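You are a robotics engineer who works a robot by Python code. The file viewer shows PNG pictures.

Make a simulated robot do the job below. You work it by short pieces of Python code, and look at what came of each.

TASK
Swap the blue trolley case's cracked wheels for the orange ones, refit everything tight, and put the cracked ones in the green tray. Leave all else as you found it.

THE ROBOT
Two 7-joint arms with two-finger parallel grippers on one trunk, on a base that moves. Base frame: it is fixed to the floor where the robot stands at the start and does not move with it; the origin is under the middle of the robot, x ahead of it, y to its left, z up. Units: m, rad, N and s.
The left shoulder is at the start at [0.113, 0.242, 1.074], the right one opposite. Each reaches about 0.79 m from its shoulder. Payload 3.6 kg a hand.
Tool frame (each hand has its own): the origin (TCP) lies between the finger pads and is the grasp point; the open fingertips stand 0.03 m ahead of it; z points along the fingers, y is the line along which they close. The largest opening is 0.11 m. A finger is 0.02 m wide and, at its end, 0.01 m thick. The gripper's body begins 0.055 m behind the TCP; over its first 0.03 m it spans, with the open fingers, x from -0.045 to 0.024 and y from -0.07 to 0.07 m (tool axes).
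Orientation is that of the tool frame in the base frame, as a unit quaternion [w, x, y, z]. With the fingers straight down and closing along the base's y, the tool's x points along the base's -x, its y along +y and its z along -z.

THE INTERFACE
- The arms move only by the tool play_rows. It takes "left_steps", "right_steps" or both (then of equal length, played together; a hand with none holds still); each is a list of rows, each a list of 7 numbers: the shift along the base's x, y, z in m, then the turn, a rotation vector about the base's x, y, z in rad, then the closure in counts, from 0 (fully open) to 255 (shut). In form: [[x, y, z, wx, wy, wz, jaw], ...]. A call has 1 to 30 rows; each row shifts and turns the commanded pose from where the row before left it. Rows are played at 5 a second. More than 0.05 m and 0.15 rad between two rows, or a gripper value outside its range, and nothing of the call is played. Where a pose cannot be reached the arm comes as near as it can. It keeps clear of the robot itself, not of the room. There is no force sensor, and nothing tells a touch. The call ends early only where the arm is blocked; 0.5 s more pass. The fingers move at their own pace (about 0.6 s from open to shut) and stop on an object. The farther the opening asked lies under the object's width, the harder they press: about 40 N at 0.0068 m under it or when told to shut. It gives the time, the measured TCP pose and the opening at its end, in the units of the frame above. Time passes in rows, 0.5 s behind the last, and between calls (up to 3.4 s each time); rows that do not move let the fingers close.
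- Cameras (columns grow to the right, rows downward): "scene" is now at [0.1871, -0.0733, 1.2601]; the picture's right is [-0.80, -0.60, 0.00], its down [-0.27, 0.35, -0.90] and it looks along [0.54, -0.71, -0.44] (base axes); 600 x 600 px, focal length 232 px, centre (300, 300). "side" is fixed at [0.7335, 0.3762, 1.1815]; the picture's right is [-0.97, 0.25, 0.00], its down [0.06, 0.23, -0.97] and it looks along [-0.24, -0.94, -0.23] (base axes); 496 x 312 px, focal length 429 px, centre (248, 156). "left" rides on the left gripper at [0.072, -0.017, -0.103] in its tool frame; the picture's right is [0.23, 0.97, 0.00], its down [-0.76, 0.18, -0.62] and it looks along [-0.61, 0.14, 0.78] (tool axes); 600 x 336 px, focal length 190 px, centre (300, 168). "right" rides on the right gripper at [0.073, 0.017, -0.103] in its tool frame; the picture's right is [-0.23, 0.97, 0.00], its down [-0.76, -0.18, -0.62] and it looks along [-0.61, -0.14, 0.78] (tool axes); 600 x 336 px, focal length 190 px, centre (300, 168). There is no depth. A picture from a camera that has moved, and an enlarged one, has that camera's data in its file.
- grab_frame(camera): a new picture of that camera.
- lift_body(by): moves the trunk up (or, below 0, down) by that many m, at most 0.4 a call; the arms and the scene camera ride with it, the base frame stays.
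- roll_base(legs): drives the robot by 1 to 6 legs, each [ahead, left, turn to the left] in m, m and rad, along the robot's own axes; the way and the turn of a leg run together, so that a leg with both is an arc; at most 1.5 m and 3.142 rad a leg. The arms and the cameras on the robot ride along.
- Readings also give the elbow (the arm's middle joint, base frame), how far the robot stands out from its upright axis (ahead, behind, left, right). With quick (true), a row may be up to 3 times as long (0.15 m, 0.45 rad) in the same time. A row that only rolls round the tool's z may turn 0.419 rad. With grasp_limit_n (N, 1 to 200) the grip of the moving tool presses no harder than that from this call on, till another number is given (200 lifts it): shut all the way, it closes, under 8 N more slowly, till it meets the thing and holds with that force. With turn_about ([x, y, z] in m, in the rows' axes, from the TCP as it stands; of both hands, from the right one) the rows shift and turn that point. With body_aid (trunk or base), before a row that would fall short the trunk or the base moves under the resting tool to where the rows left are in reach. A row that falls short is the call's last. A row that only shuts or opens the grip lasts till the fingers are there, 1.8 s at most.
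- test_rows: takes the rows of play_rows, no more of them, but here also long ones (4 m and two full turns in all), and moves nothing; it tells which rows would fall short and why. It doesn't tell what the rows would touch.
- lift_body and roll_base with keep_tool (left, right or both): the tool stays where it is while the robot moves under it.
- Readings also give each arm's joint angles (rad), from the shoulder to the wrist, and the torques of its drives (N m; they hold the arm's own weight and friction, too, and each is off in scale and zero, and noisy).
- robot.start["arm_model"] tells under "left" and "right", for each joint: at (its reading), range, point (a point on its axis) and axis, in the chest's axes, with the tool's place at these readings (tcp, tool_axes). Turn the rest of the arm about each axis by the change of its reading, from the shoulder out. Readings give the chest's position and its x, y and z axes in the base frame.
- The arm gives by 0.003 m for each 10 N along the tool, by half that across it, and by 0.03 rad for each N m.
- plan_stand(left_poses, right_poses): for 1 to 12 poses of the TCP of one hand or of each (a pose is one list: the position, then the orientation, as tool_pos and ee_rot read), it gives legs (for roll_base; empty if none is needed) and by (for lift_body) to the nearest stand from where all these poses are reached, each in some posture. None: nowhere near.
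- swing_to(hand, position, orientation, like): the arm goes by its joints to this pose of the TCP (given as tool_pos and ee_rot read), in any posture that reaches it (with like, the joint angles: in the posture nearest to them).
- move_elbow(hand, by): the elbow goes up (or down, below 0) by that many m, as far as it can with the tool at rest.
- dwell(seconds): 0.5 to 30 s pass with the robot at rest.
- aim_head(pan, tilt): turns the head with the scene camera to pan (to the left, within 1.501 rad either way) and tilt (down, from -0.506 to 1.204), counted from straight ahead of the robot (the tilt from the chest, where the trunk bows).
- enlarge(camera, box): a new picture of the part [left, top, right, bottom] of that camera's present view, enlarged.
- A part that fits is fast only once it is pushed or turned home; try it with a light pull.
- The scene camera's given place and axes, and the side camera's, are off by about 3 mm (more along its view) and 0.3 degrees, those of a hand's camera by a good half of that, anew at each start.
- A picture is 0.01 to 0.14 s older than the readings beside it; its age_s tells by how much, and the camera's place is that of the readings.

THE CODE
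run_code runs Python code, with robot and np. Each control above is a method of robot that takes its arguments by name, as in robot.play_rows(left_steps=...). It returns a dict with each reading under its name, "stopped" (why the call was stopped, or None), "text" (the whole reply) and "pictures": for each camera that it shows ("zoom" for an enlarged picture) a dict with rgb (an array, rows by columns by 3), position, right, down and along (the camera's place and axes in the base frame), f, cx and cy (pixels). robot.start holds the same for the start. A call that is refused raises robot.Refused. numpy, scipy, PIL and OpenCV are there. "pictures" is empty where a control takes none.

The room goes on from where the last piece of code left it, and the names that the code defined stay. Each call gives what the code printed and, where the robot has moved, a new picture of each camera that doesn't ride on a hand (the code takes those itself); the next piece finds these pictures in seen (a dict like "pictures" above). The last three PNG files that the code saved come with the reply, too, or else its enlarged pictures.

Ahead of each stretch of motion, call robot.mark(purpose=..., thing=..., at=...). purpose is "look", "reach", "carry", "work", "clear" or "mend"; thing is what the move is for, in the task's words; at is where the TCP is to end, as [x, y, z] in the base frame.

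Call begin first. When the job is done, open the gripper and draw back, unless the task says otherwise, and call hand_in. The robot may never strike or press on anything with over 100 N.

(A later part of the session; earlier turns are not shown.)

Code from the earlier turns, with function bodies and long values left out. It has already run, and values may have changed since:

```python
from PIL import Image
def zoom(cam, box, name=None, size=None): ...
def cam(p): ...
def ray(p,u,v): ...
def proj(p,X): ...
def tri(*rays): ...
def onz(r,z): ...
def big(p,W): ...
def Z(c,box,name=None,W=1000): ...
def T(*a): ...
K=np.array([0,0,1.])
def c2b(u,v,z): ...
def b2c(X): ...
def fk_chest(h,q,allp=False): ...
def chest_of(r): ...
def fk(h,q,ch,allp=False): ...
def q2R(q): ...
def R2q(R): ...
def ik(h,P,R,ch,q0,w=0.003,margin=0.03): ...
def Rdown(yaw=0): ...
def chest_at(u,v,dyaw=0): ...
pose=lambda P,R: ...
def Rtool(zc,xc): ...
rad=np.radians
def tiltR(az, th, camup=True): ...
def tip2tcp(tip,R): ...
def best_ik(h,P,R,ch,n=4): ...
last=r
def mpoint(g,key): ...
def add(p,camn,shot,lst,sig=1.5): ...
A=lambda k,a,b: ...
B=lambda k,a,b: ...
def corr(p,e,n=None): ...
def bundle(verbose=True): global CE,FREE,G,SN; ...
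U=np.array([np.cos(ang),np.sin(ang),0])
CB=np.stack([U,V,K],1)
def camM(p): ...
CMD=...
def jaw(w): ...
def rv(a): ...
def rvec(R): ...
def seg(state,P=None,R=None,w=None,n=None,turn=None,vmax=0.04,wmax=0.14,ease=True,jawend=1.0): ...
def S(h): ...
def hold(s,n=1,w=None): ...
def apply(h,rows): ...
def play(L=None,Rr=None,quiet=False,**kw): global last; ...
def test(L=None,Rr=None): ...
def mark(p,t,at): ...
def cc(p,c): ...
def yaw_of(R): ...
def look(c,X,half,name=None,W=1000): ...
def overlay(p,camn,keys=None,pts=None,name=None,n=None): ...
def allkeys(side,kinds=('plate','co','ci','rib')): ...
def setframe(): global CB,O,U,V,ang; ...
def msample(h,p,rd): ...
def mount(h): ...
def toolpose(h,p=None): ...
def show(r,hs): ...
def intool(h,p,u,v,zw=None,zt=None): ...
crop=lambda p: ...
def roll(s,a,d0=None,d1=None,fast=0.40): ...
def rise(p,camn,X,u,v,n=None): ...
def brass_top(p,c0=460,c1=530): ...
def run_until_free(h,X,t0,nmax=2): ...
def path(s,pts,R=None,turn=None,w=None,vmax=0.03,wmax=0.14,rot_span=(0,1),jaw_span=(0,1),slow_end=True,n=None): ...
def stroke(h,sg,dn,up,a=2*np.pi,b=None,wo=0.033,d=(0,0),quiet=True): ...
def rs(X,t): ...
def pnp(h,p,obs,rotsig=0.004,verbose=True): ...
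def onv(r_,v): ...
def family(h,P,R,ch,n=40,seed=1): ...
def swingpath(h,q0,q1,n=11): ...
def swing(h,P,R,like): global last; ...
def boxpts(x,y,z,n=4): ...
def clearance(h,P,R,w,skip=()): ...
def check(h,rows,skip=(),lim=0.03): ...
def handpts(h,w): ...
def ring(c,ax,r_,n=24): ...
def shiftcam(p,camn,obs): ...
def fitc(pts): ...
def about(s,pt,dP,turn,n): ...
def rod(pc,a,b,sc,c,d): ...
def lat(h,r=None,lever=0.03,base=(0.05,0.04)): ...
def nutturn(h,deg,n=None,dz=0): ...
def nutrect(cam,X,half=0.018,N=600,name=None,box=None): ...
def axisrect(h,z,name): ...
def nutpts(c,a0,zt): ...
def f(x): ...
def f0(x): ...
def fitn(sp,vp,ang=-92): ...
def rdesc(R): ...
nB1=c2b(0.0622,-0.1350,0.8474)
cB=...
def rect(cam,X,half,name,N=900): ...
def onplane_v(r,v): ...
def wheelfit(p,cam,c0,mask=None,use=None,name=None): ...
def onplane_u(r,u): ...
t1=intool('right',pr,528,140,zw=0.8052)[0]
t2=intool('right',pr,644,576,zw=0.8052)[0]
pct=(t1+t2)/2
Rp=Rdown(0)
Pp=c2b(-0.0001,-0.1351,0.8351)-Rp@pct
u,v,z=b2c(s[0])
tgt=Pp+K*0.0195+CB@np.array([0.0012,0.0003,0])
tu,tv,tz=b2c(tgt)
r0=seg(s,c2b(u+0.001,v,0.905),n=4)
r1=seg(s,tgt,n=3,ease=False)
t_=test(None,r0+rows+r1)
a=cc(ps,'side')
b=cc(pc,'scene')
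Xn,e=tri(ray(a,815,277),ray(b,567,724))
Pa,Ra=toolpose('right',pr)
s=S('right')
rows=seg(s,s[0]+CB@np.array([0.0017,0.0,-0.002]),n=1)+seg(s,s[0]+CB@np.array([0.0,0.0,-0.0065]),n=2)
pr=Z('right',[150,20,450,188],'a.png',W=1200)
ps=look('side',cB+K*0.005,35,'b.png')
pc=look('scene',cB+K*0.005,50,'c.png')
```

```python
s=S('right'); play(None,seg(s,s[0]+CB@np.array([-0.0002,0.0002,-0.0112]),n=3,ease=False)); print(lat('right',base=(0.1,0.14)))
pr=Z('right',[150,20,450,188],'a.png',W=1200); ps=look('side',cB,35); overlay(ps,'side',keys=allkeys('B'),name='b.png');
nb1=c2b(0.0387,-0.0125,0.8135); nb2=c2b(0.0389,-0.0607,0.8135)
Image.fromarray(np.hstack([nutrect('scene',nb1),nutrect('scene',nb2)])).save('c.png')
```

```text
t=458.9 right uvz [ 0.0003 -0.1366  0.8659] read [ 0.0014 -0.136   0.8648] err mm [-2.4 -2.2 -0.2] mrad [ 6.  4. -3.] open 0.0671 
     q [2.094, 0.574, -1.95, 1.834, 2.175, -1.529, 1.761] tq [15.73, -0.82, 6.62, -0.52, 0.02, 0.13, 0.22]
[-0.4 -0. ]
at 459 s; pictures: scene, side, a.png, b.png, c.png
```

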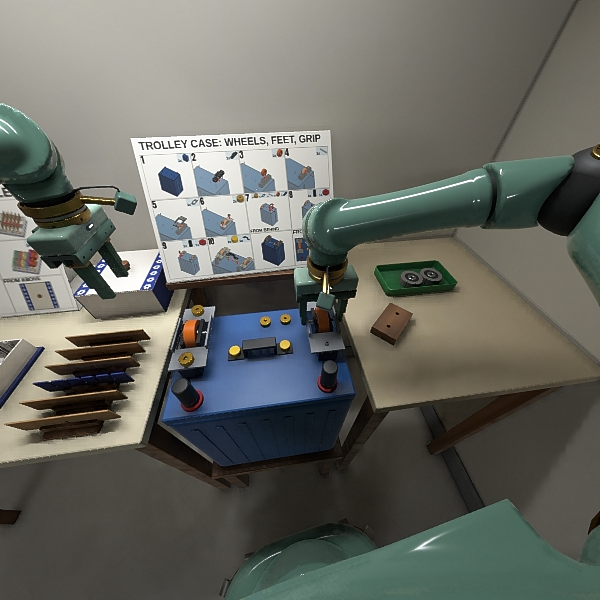

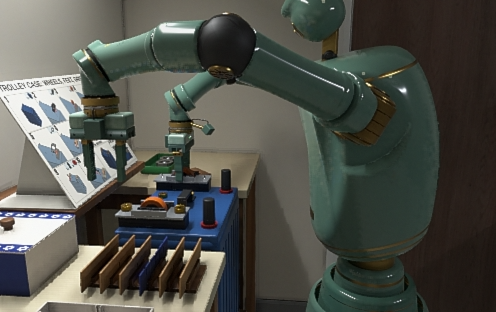

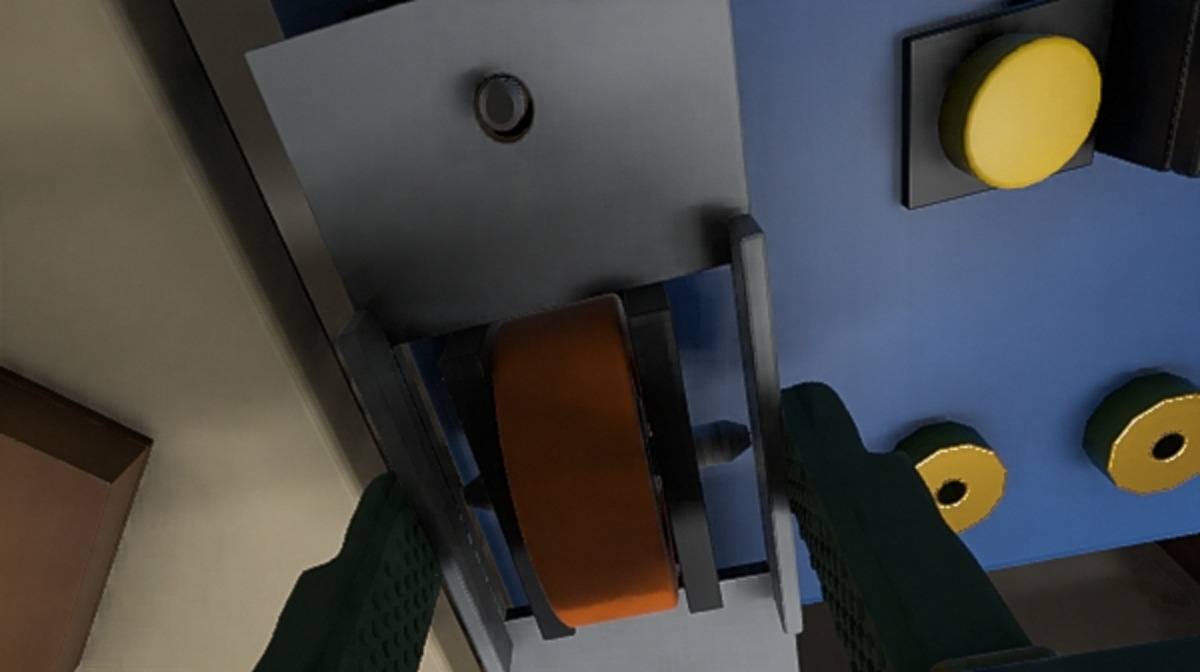

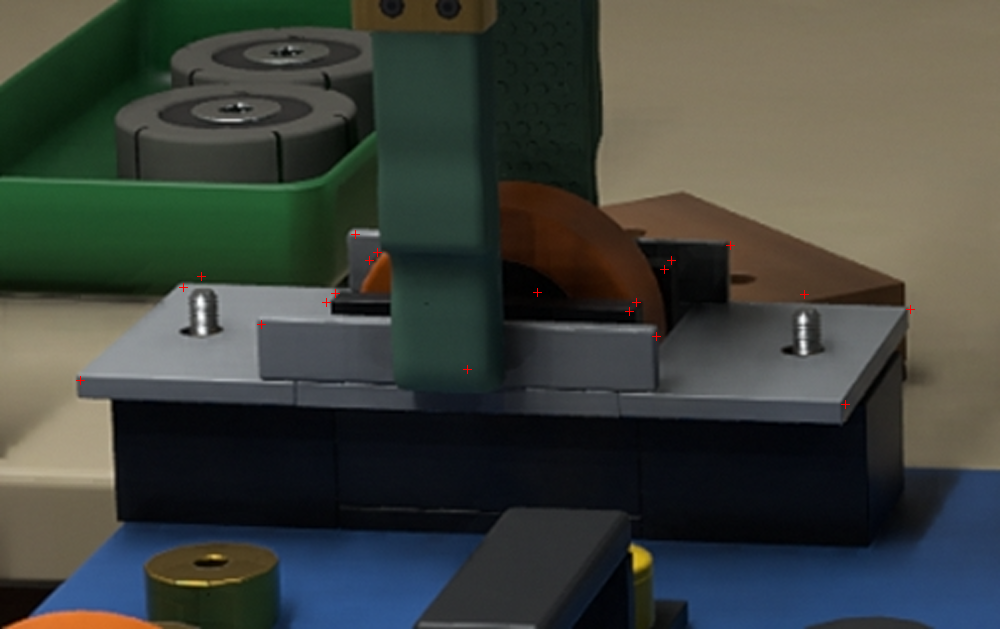

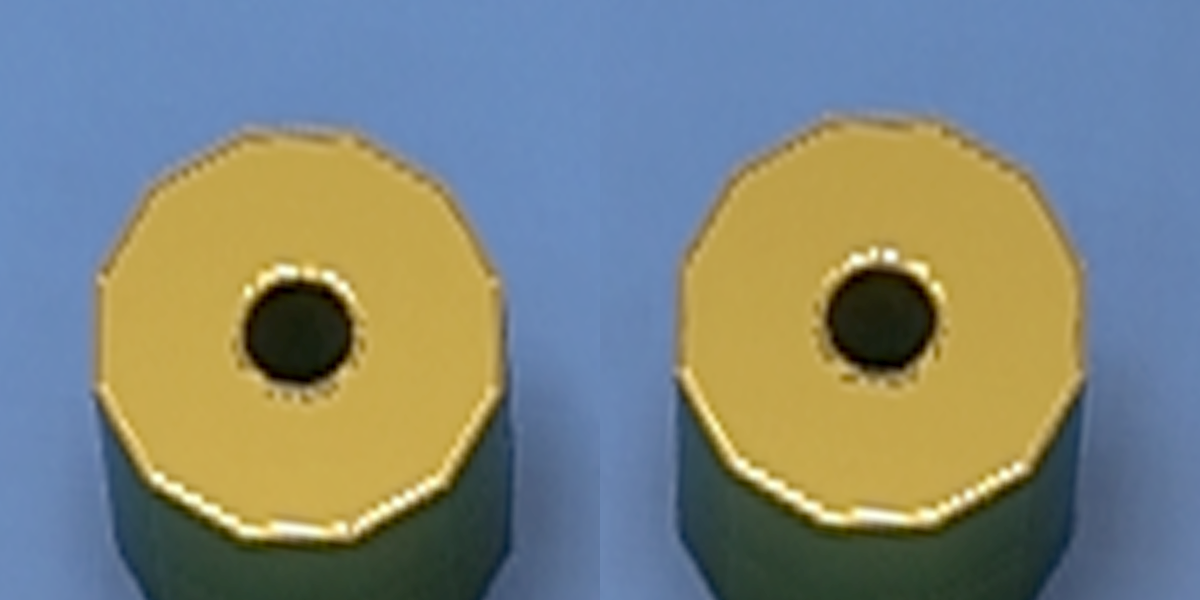

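```python
nb1=c2b(0.0368,-0.0125,0.8135); nb2=c2b(0.0379,-0.0595,0.8135)
s=S('right'); r0=seg(s,s[0]-K*0.0005,n=1)+hold(s,1,w=0.079)+seg(s,s[0]+K*0.036,n=2)
tgt=c2b(0.0379+0.001,-0.0595+0.0008,0.848)
rows=path(s,[c2b(0.012,-0.115,0.917),c2b(0.034,-0.07,0.905),c2b(0.0389,-0.0587,0.88),tgt],turn=[0,0,rad(270)],w=0.036,rot_span=(0.0,0.85),jaw_span=(0.05,0.4),vmax=0.03,wmax=0.42)
print(len(rows),check('right',r0+rows,skip=('case',))); t_=test(None,r0+rows); print(t_)
if t_.startswith('every'):
    mark('clear','right wheel plate',CMD['right'][0]+K*0.036); play(None,r0,quiet=True,grasp_limit_n=200)
    mark('reach','far nut of the right wheel plate',tgt); play(None,rows,quick=True); print(last['right_elbow'])
    axisrect('right',0.8135,'a.png'); ps=look('side',cB,35); overlay(ps,'side',keys=allkeys('B'),name='b.png'); look('scene',cB,40,'c.png')
```

```text
15 {'hB': (0.01, 0), 'wB': (0.014, 5)}
every row is in reach
t=463.5 right uvz [ 0.038  -0.0591  0.8489] read [ 0.0396 -0.0597  0.8475] err mm [-0.9 -0.4  0.9] mrad [-1. -6.  0.] open 0.0357 
     q [1.389, 0.251, -1.042, 1.506, 2.037, -2.464, -2.588] tq [16.86, -1.55, 6.22, 3.85, 0.07, 0.18, 0.19]
[0.4704, -0.9447, 0.9561]
axis at [ 0.0383 -0.0591  0.8135]
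at 464 s; pictures: scene, side, a.png, b.png, c.png
```

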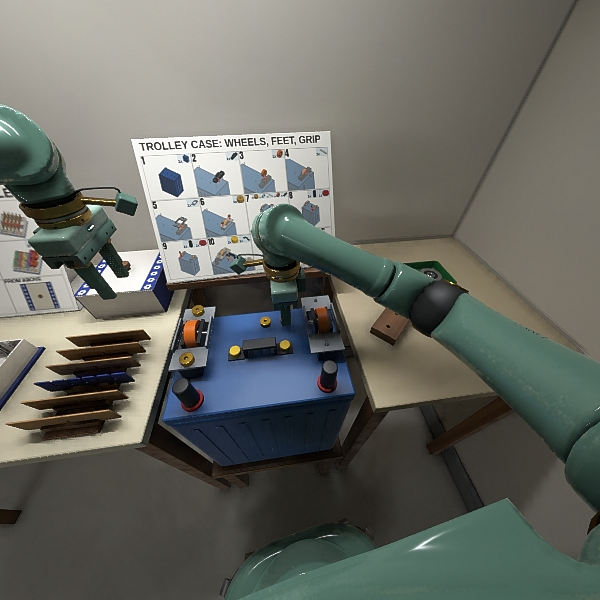

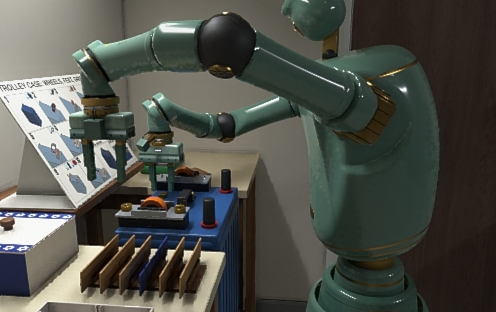

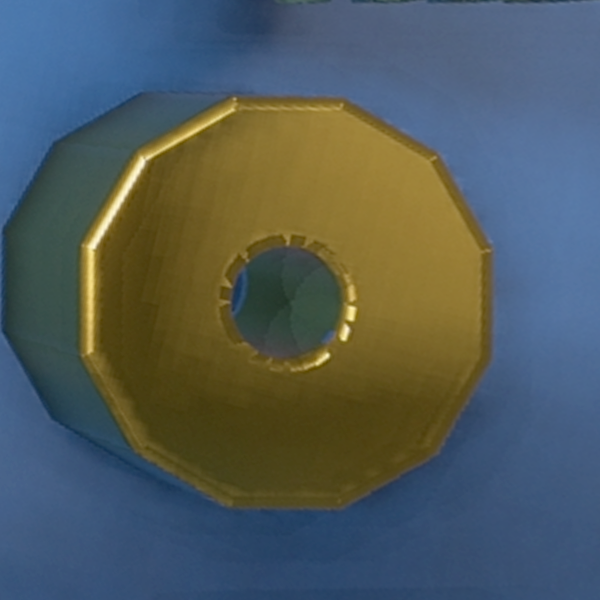

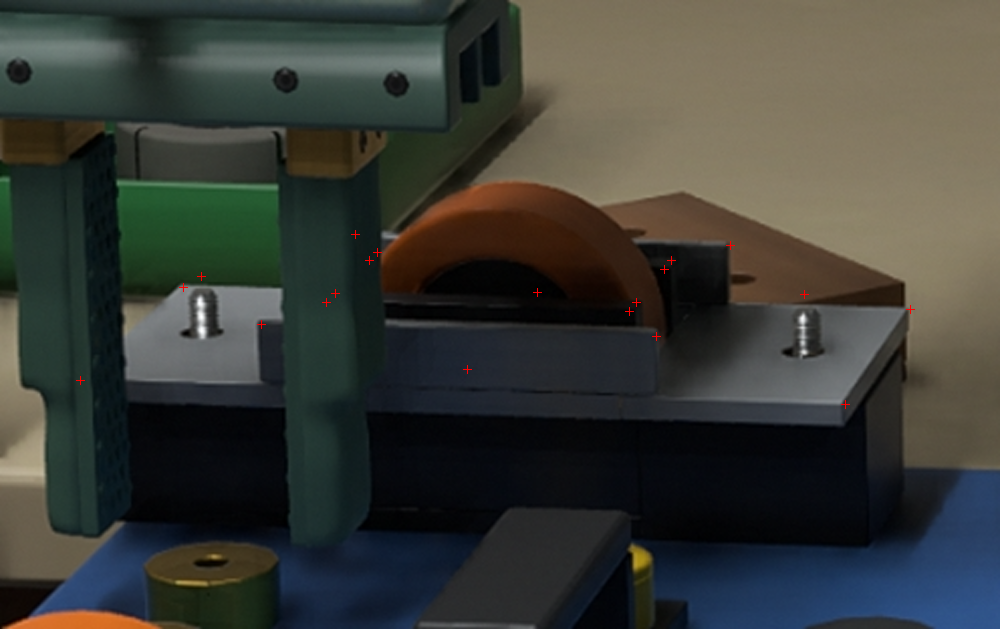

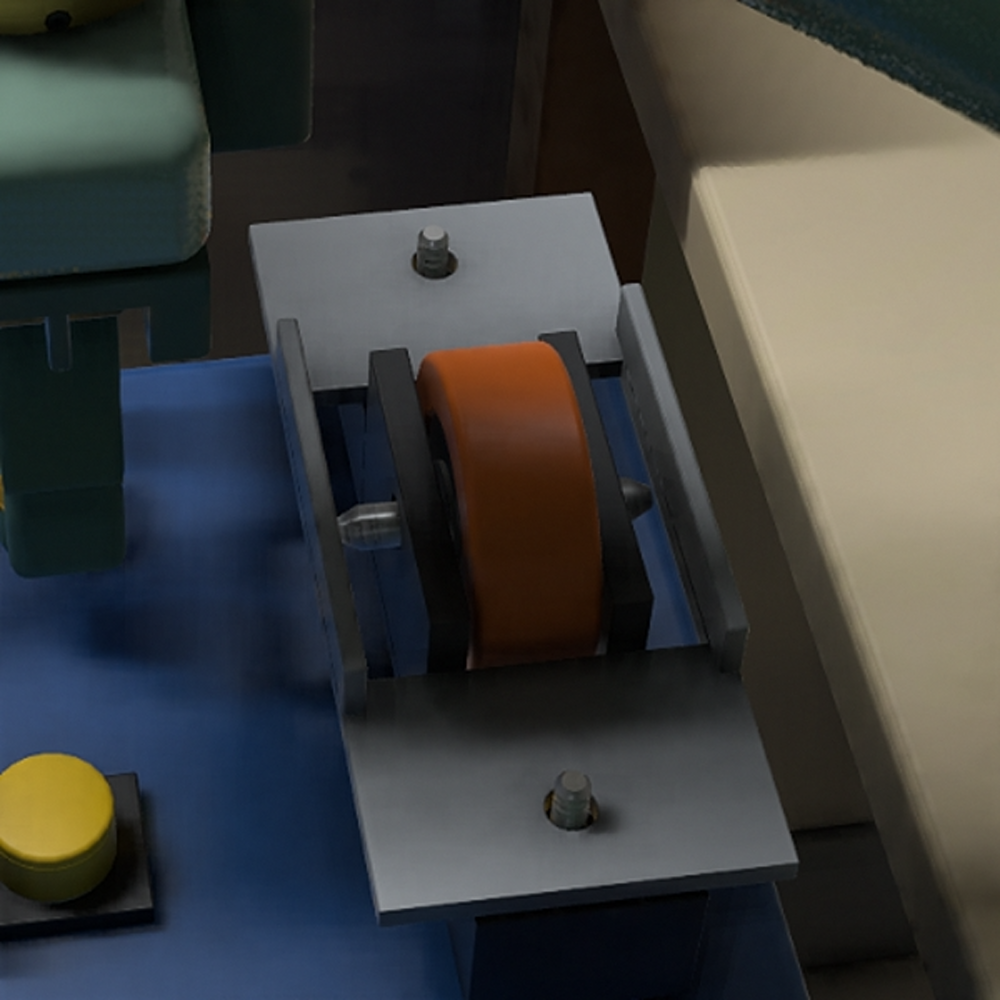

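```python
s=S('right'); tgt=s[0]+CB@np.array([-0.0001,0.0005,-0.0155]); mark('reach','far nut of the right wheel plate',tgt)
play(None,seg(s,tgt,n=2)); axisrect('right',0.8135,'a.png');
```

```text
t=464.3 right uvz [ 0.0373 -0.0589  0.8309] read [ 0.037  -0.0591  0.8323] err mm [-1.5 -0.7 -1.6] mrad [-0. -5.  0.] open 0.0357 
     q [1.346, 0.243, -1.03, 1.501, 1.976, -2.443, -2.62] tq [16.35, -1.62, 6.32, 3.97, 0.12, 0.16, 0.15]
axis at [ 0.0374 -0.0589  0.8135]
at 464 s; pictures: scene, side, a.png
```

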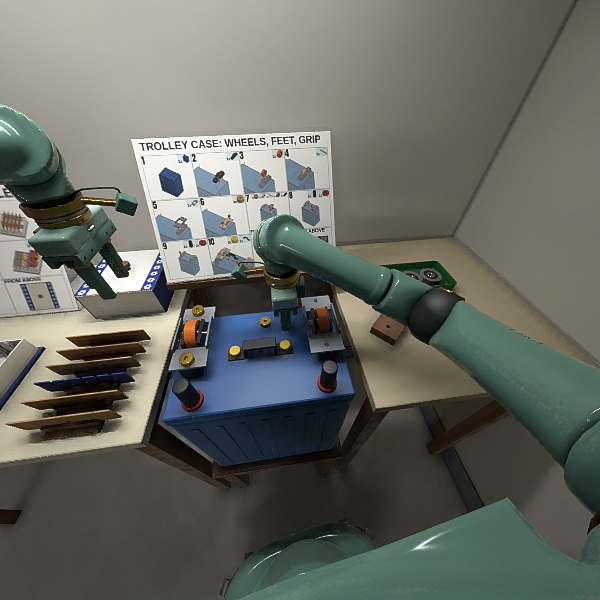

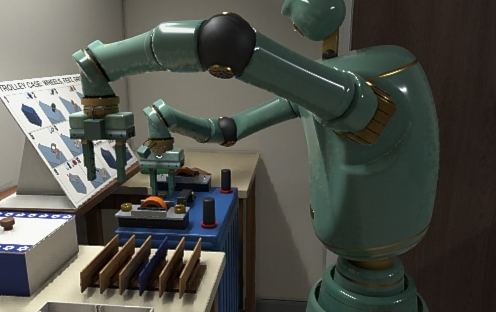

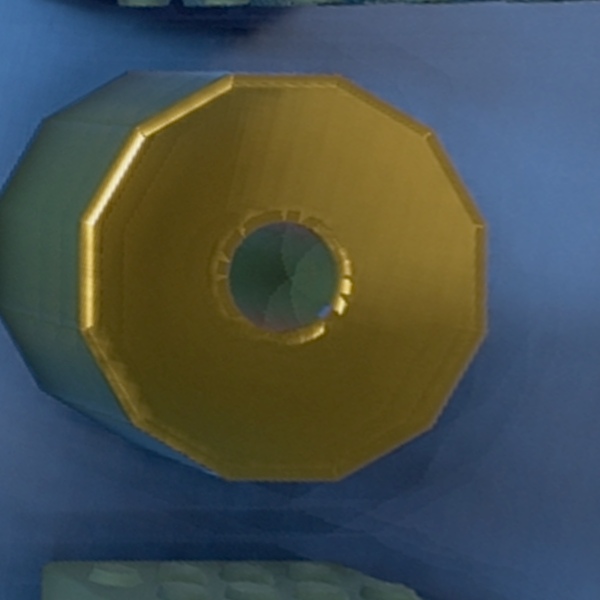

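```python
s=S('right'); tgt=c2b(0.0618+0.0006,-0.1351+0.0010,0.8795); u,v,z=b2c(s[0])
r0=seg(s,s[0]+U*0.001,n=1)+hold(s,1,w=0.016)
rows=path(s,[c2b(0.041,-0.06,0.868),c2b(0.05,-0.08,0.889),c2b(0.0624,-0.115,0.891),c2b(0.0624,-0.1341,0.886),tgt],turn=[0,0,rad(30)],rot_span=(0.1,0.8),vmax=0.025)
print(len(rows),check('right',r0+rows,skip=('case',))); t_=test(None,r0+rows); print(t_)
if t_.startswith('every'):
    mark('carry','far nut of the right wheel plate',tgt); play(None,r0+rows)
    ps=look('side',nB1,16,'a.png'); pc=look('scene',nB1,16,'b.png'); axisrect('right',toolpose('right')[0][2]-0.0195,'c.png')
```

```text
7 {'wB': (0.01, 8), 'hB': (0.003, 8)}
every row is in reach
t=466.7 right uvz [ 0.0625 -0.1346  0.8778] read [ 0.0621 -0.1365  0.877 ] err mm [ 0.1 -0.5 -1.7] mrad [ 1. -6. -4.] open 0.024 
     q [1.346, 0.372, -0.843, 1.56, 2.269, -2.784, -3.004] tq [17.14, -0.62, 5.72, 3.73, 0.1, 0.17, 0.2]
axis at [ 0.0626 -0.1346  0.8583]
at 467 s; pictures: scene, side, a.png, b.png, c.png
```

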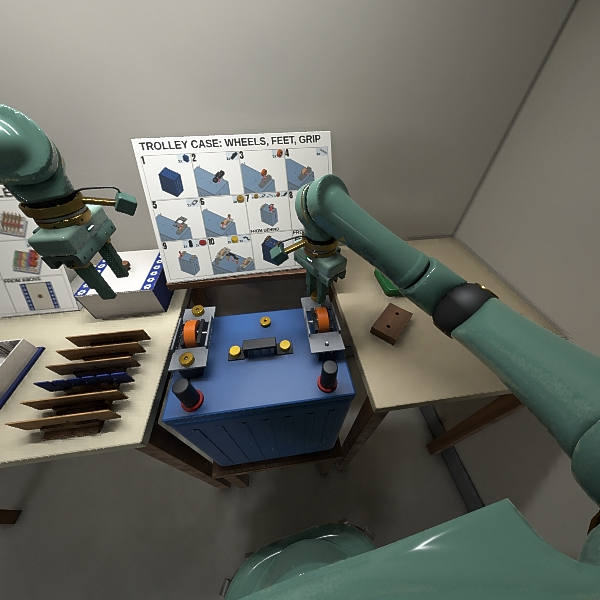

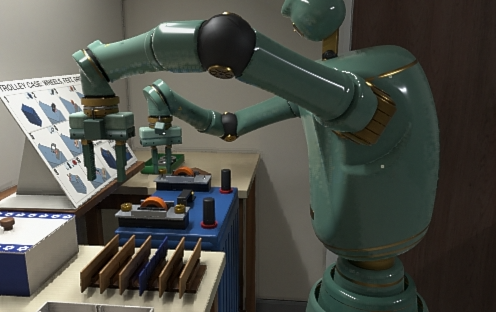

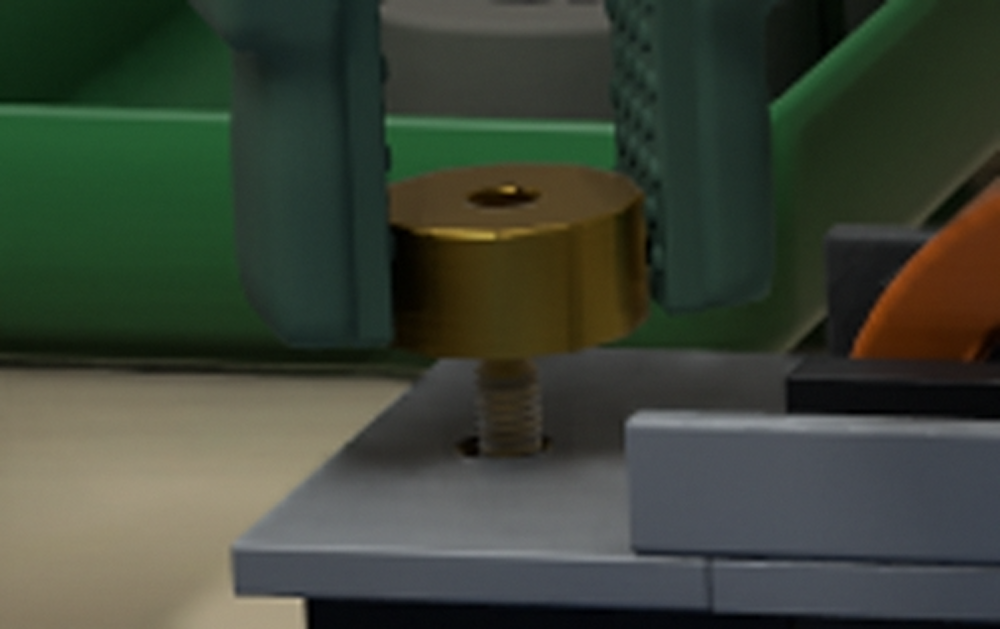

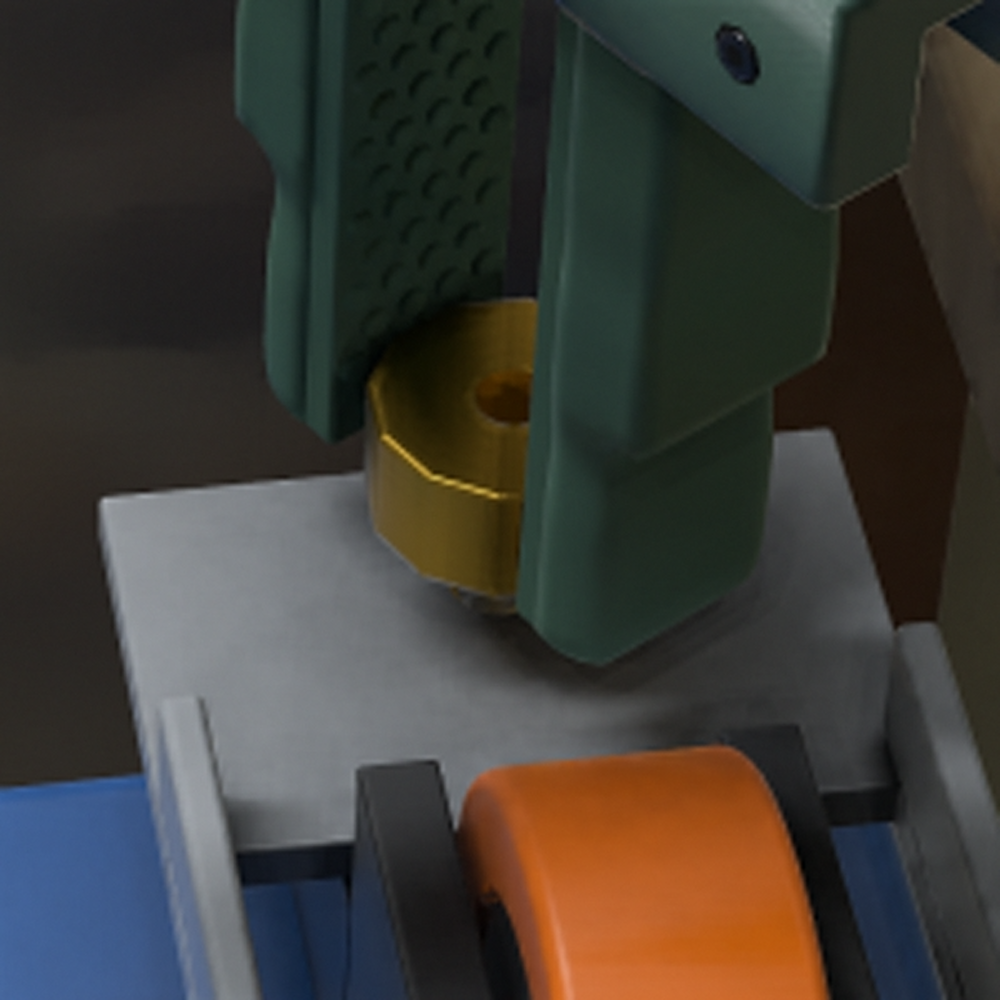

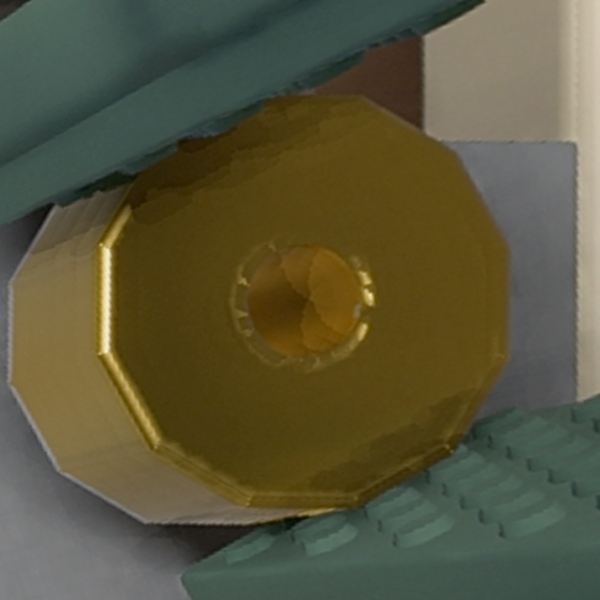

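```python
a=cc(ps,'side'); b=cc(pc,'scene')
X,e=tri(ray(a,503,195),ray(b,512,397)); print(b2c(X),e)
print('ref side',b2c(onplane_v(ray(a,502,321),-0.1351)), 'stud',b2c(onplane_v(ray(a,509,400),-0.1351)))
print('plate corners',b2c(onz(ray(b,101,499),0.8351)),b2c(onz(ray(b,830,429),0.8351)))
overlay(pc,'scene',pts=nutpts(b2c(X)[:2],15,X[2]),name='a.png');
```

```text
[ 0.0615 -0.1358  0.8594] [0.1, 0.1]
ref side [ 0.062  -0.1351  0.8475] stud [ 0.0617 -0.1351  0.84  ]
plate corners [ 0.0777 -0.1021  0.8351] [ 0.0777 -0.1696  0.8351]
at 467 s; pictures: a.png
```

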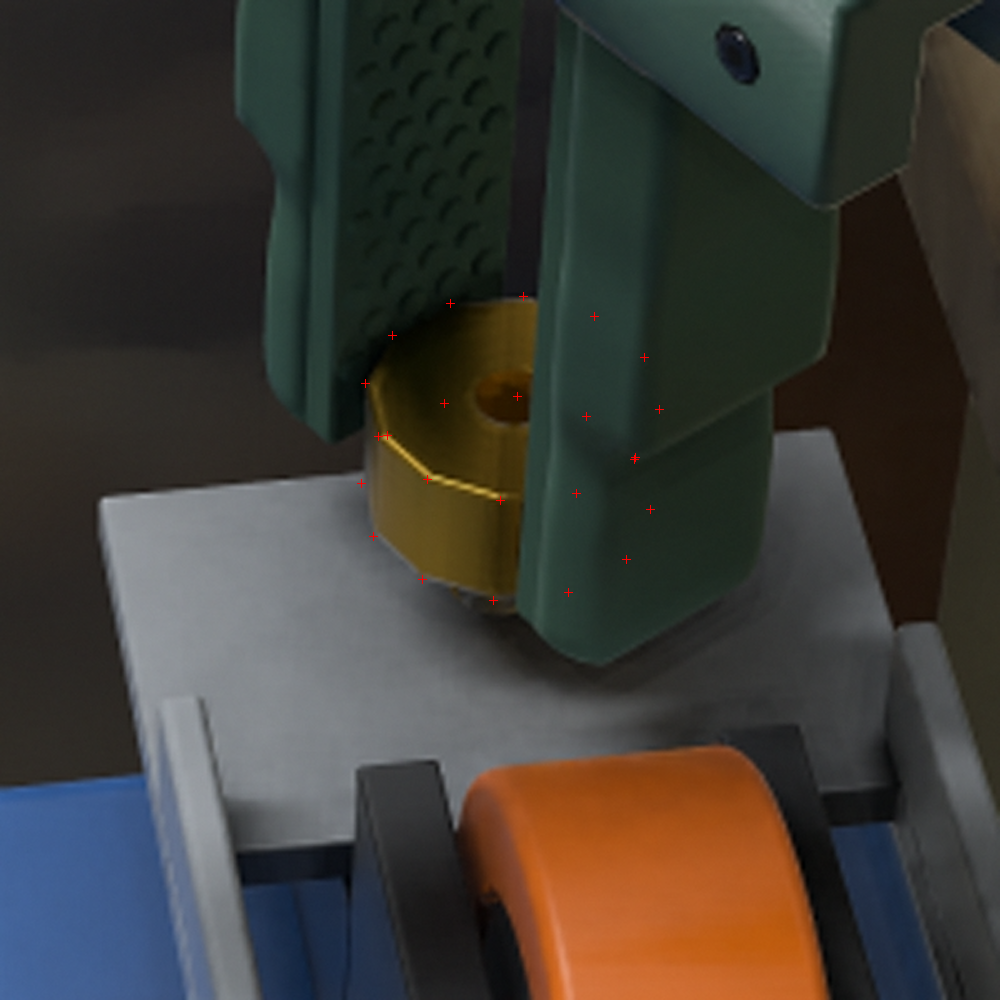

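```python
s=S('right'); rows=seg(s,s[0]+CB@np.array([0.0002,0.0006,-0.0015]),n=1)+seg(s,s[0]+CB@np.array([0,0,-0.0055]),n=2)
play(None,rows); print(lat('right',base=(0.08,0.18)))
ps=look('side',nB1,16,'a.png'); pc=look('scene',nB1,16,'b.png')
```

```text
t=467.7 right uvz [ 0.0621 -0.1346  0.8727] read [ 0.062  -0.1347  0.8707] err mm [-0.5 -1.1  0.2] mrad [ 2. -7. -5.] open 0.024 
     q [1.326, 0.361, -0.831, 1.559, 2.244, -2.786, -3.012] tq [16.76, -0.59, 5.76, 3.68, 0.19, 0.22, 0.14]
[1.  0.5]
at 468 s; pictures: scene, side, a.png, b.png
```

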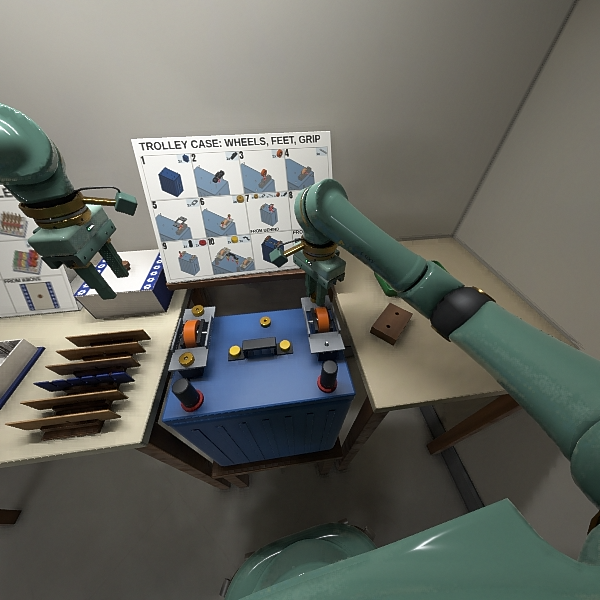

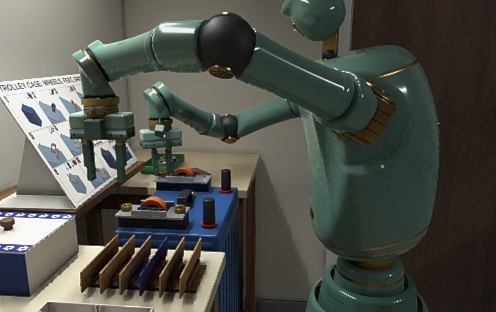

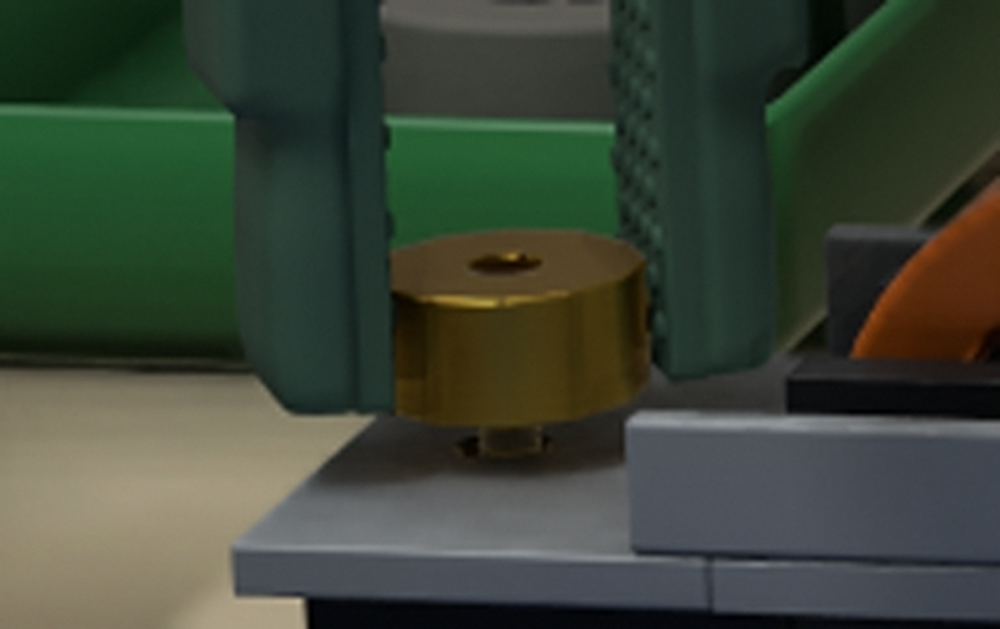

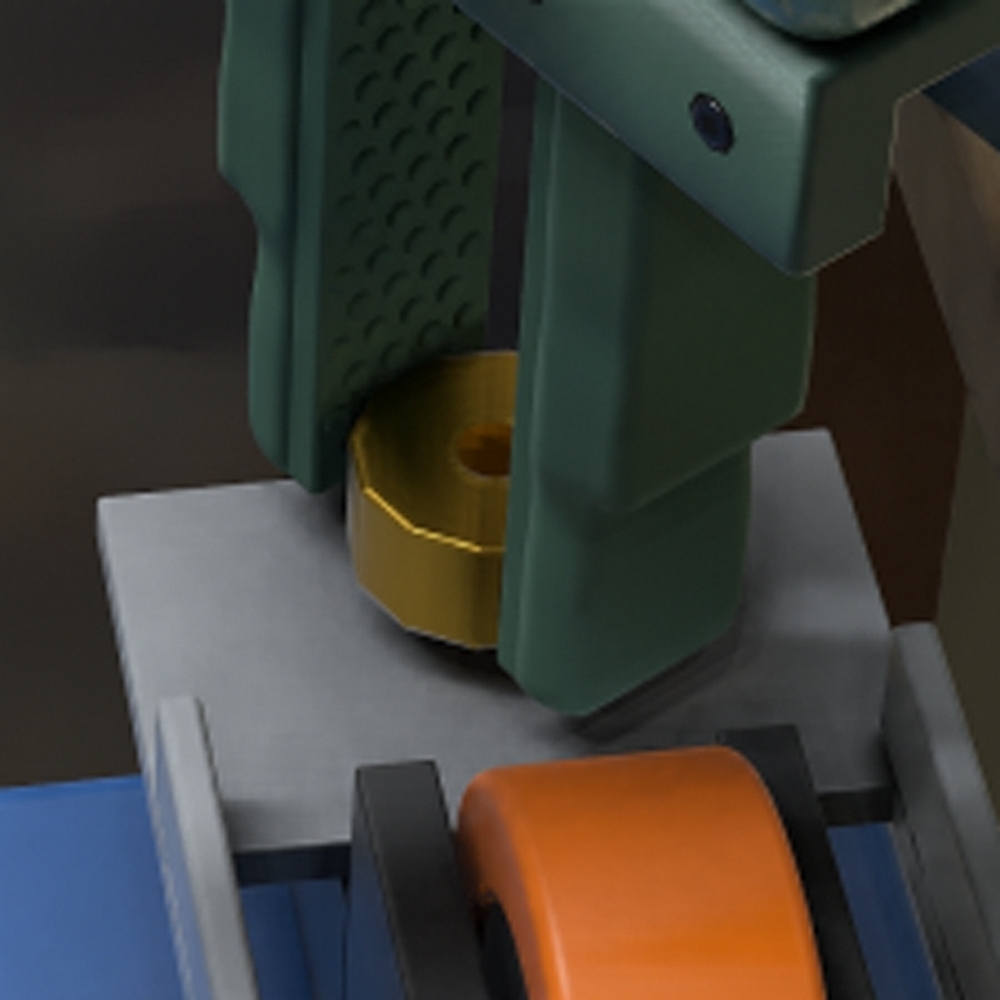

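```python
s=S('right'); mark('work','far nut of the right wheel plate',s[0]-K*0.0035)
rows=seg(s,s[0]+CB@np.array([0.0002,0.0003,-0.0028]),n=1)+roll(s,-rad(390),d0=[0,0,-0.0005])
play(None,rows); print(lat('right',base=(0.06,0.17)),last['right_elbow'])
look('side',nB1,16,'a.png');
```

```text
t=472.2 right uvz [ 0.0617 -0.1345  0.8688] read [ 0.0624 -0.1349  0.869 ] err mm [-1.1 -1.3 -0.4] mrad [-2. -3. -5.] open 0.024 
     q [2.227, 0.403, -2.21, 1.55, 2.351, -1.339, 3.009] tq [16.07, -1.9, 6.56, -1.97, 0.25, 0.75, 0.16]
[-0.6 -3. ] [0.4544, -0.9903, 1.1723]
at 472 s; pictures: scene, side, a.png
```

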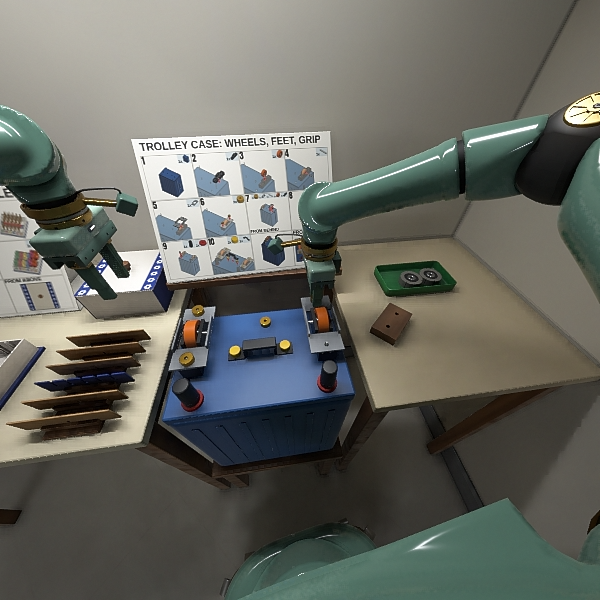

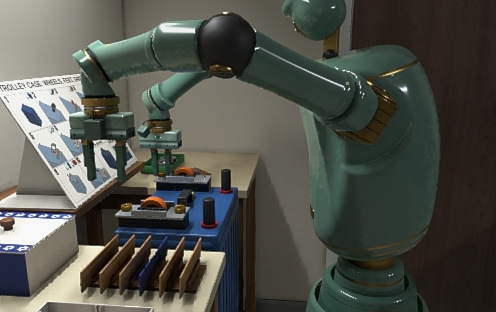

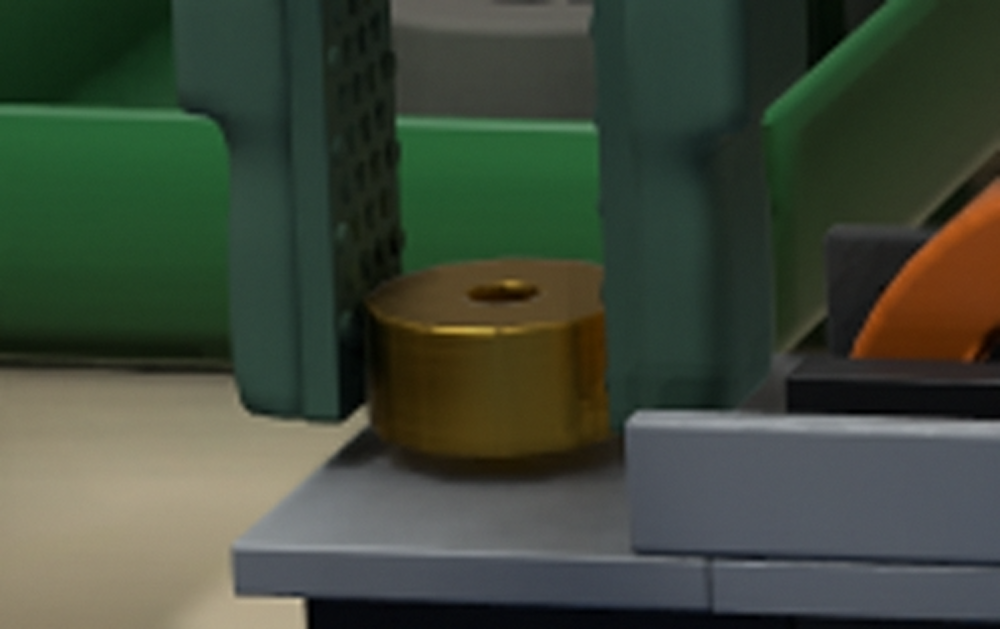

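```python
mark('work','far nut of the right wheel plate',CMD['right'][0]-K*0.002)
stroke('right',-1,0.0005,-0.001,a=rad(390)); print(lat('right',base=(0.06,0.17))); look('side',nB1,16,'b.png')
stroke('right',-1,0.0005,-0.001,a=rad(390)); print(lat('right',base=(0.06,0.17))); look('side',nB1,16,'a.png');
```

```text
t=481.6 right uvz [ 0.0612 -0.1338  0.8682] read [ 0.0615 -0.1338  0.8691] err mm [-1.6 -0.6 -0.5] mrad [  3.  -4. -11.] open 0.0239 
     q [2.229, 0.405, -2.211, 1.553, 2.353, -1.33, 3.007] tq [15.68, -0.8, 5.57, -1.66, 0.31, -0.04, 0.13]
[1.9 0.8]
t=491.1 right uvz [ 0.0621 -0.1328  0.8668] read [ 0.0607 -0.1339  0.8672] err mm [-0.7  0.4 -1.4] mrad [ 6. -2. -5.] open 0.0241 
     q [2.21, 0.407, -2.203, 1.545, 2.342, -1.33, 3.002] tq [17.73, -0.5, 6.46, -2.99, -0.15, 0.03, 0.12]
[-0.7  0.8]
at 491 s; pictures: scene, side, b.png, a.png
```

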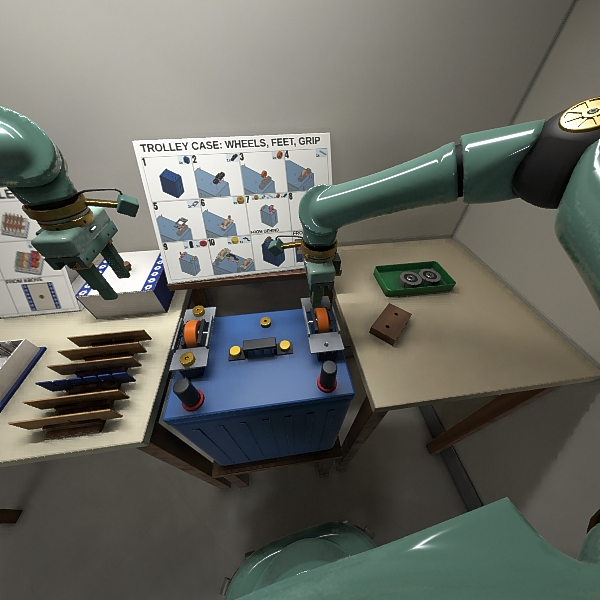

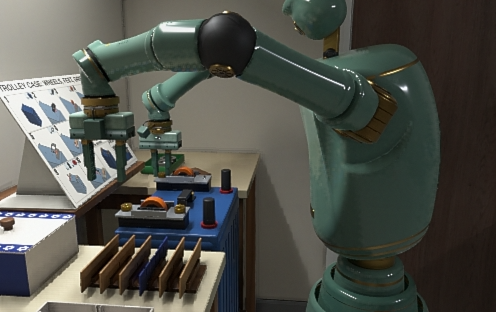

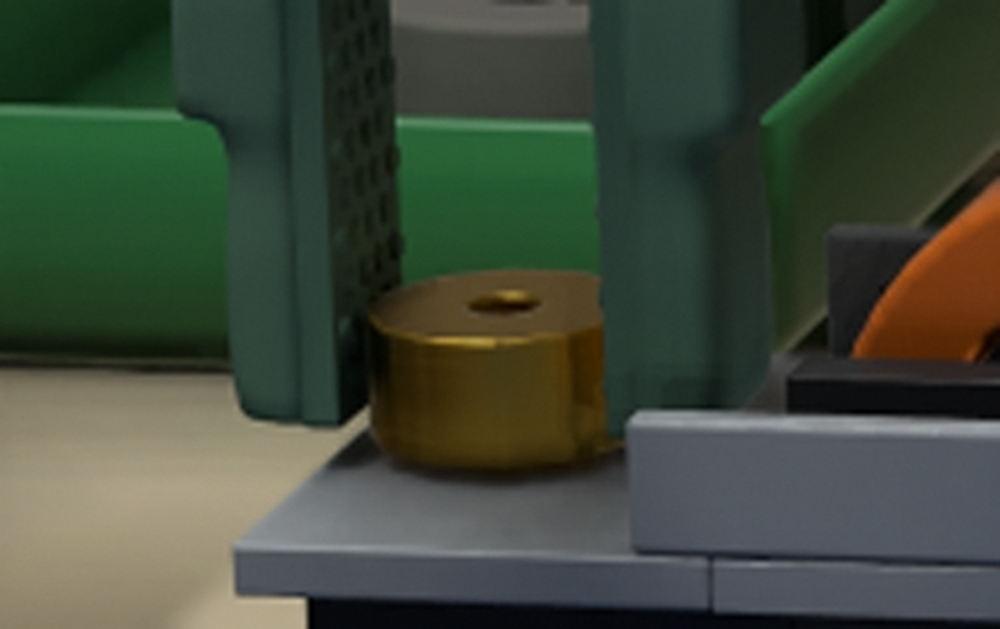

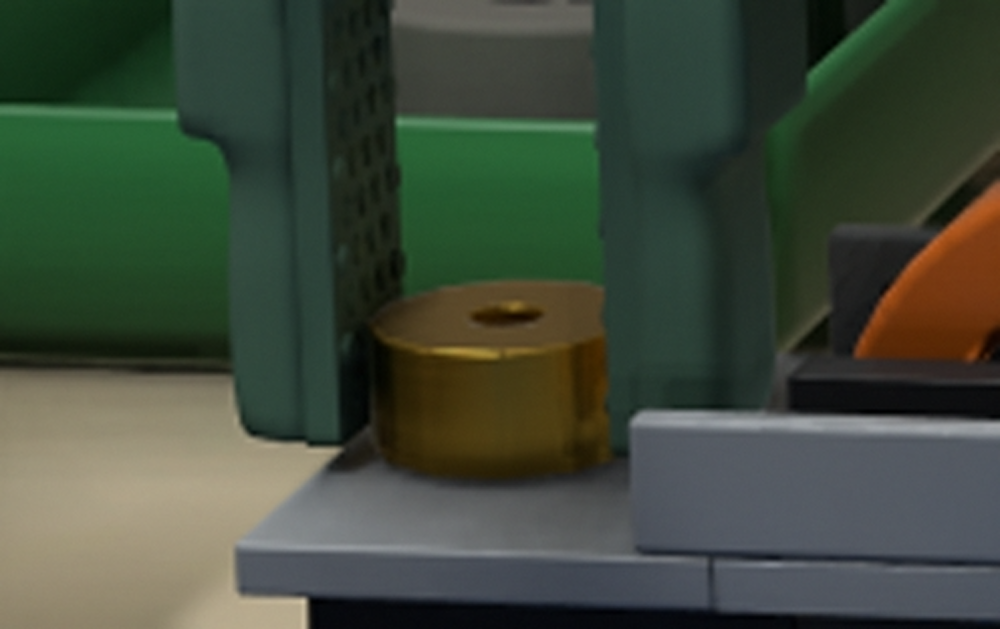

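```python
def snug(h,base,steps):
    pk=0; seen_=False; extra=0
    for dg in steps:
        if seen_: dg=-10
        e,t,o=nutturn(h,dg)
        if seen_: extra+=10
        if abs(t-base)>0.2: seen_=True
        pk=max(pk,abs(t-base))
        if extra>=30 or abs(t-base)>0.9: break
    return pk,extra
stroke('right',-1,0.0005,-0.0007,a=rad(260),b=rad(390),d=(0.0003,-0.0002))
print(snug('right',0.15,[-24,-16,-16,-16,-10,-10,-10,-10]))
look('side',nB1,16,'a.png'); nutrect('right',nB1,name='b.png');
```

```text
t=499.2 right uvz [ 0.0618 -0.1336  0.8675] read [ 0.0612 -0.135   0.868 ] err mm [-1.3 -0.2 -0.5] mrad [ 1.  2. -9.] open 0.0239 
     q [1.85, 0.532, -1.635, 1.552, 2.161, -1.827, 1.019] tq [16.22, -1.29, 6.84, 0.91, 0.46, 0.62, 0.19]
yaw 16 lag mrad 0 tq7 0.46 open 0.024 q7 1.403 side [ 3.2 -3.9]
yaw 6 lag mrad 2 tq7 0.55 open 0.0243 q7 1.562 side [ 1.  -4.8]
yaw -4 lag mrad 1 tq7 0.43 open 0.0244 q7 1.723 side [ 1.4 -3.3]
yaw -14 lag mrad -2 tq7 0.28 open 0.0241 q7 1.885 side [-0.5 -1.4]
(0.4, 30)
at 503 s; pictures: scene, side, a.png, b.png
```

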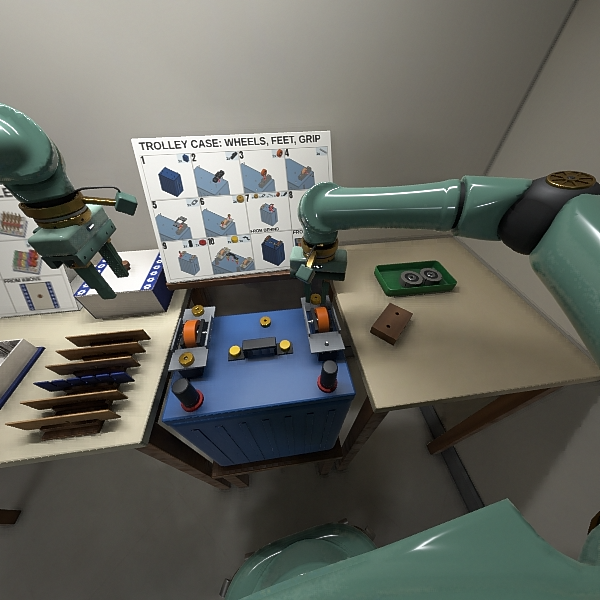

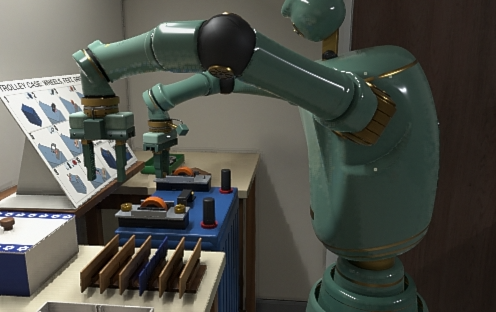

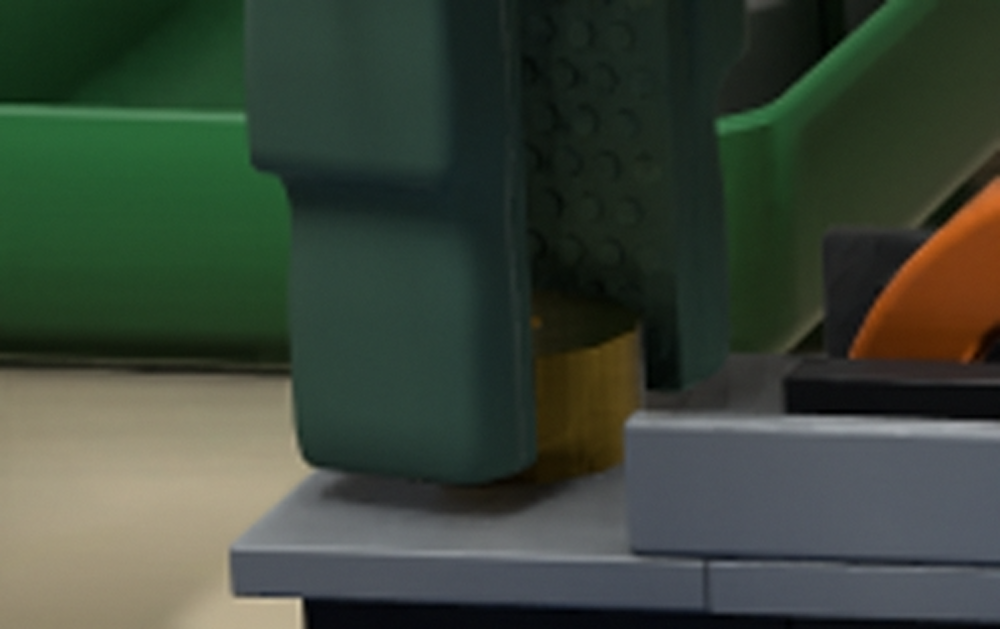

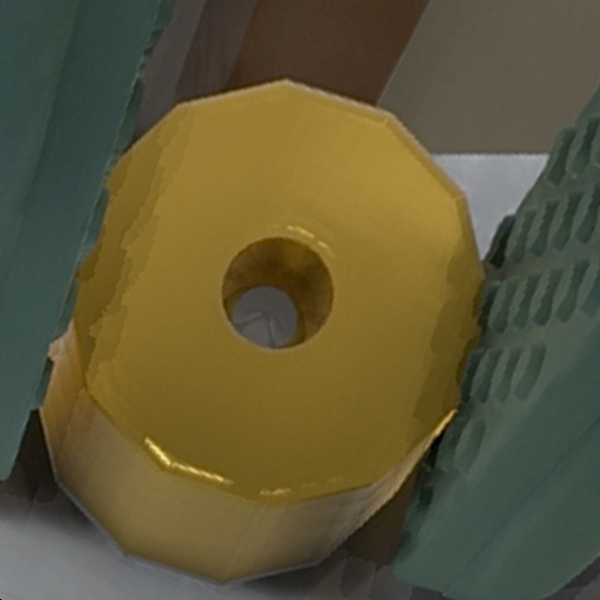

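```python
nutturn('right',-15); nutrect('right',nB1,name='b.png');
```

```text
yaw -29 lag mrad 5 tq7 0.5 open 0.0242 q7 2.121 side [ 0.9 -2. ]
at 503 s; pictures: scene, side, b.png
```

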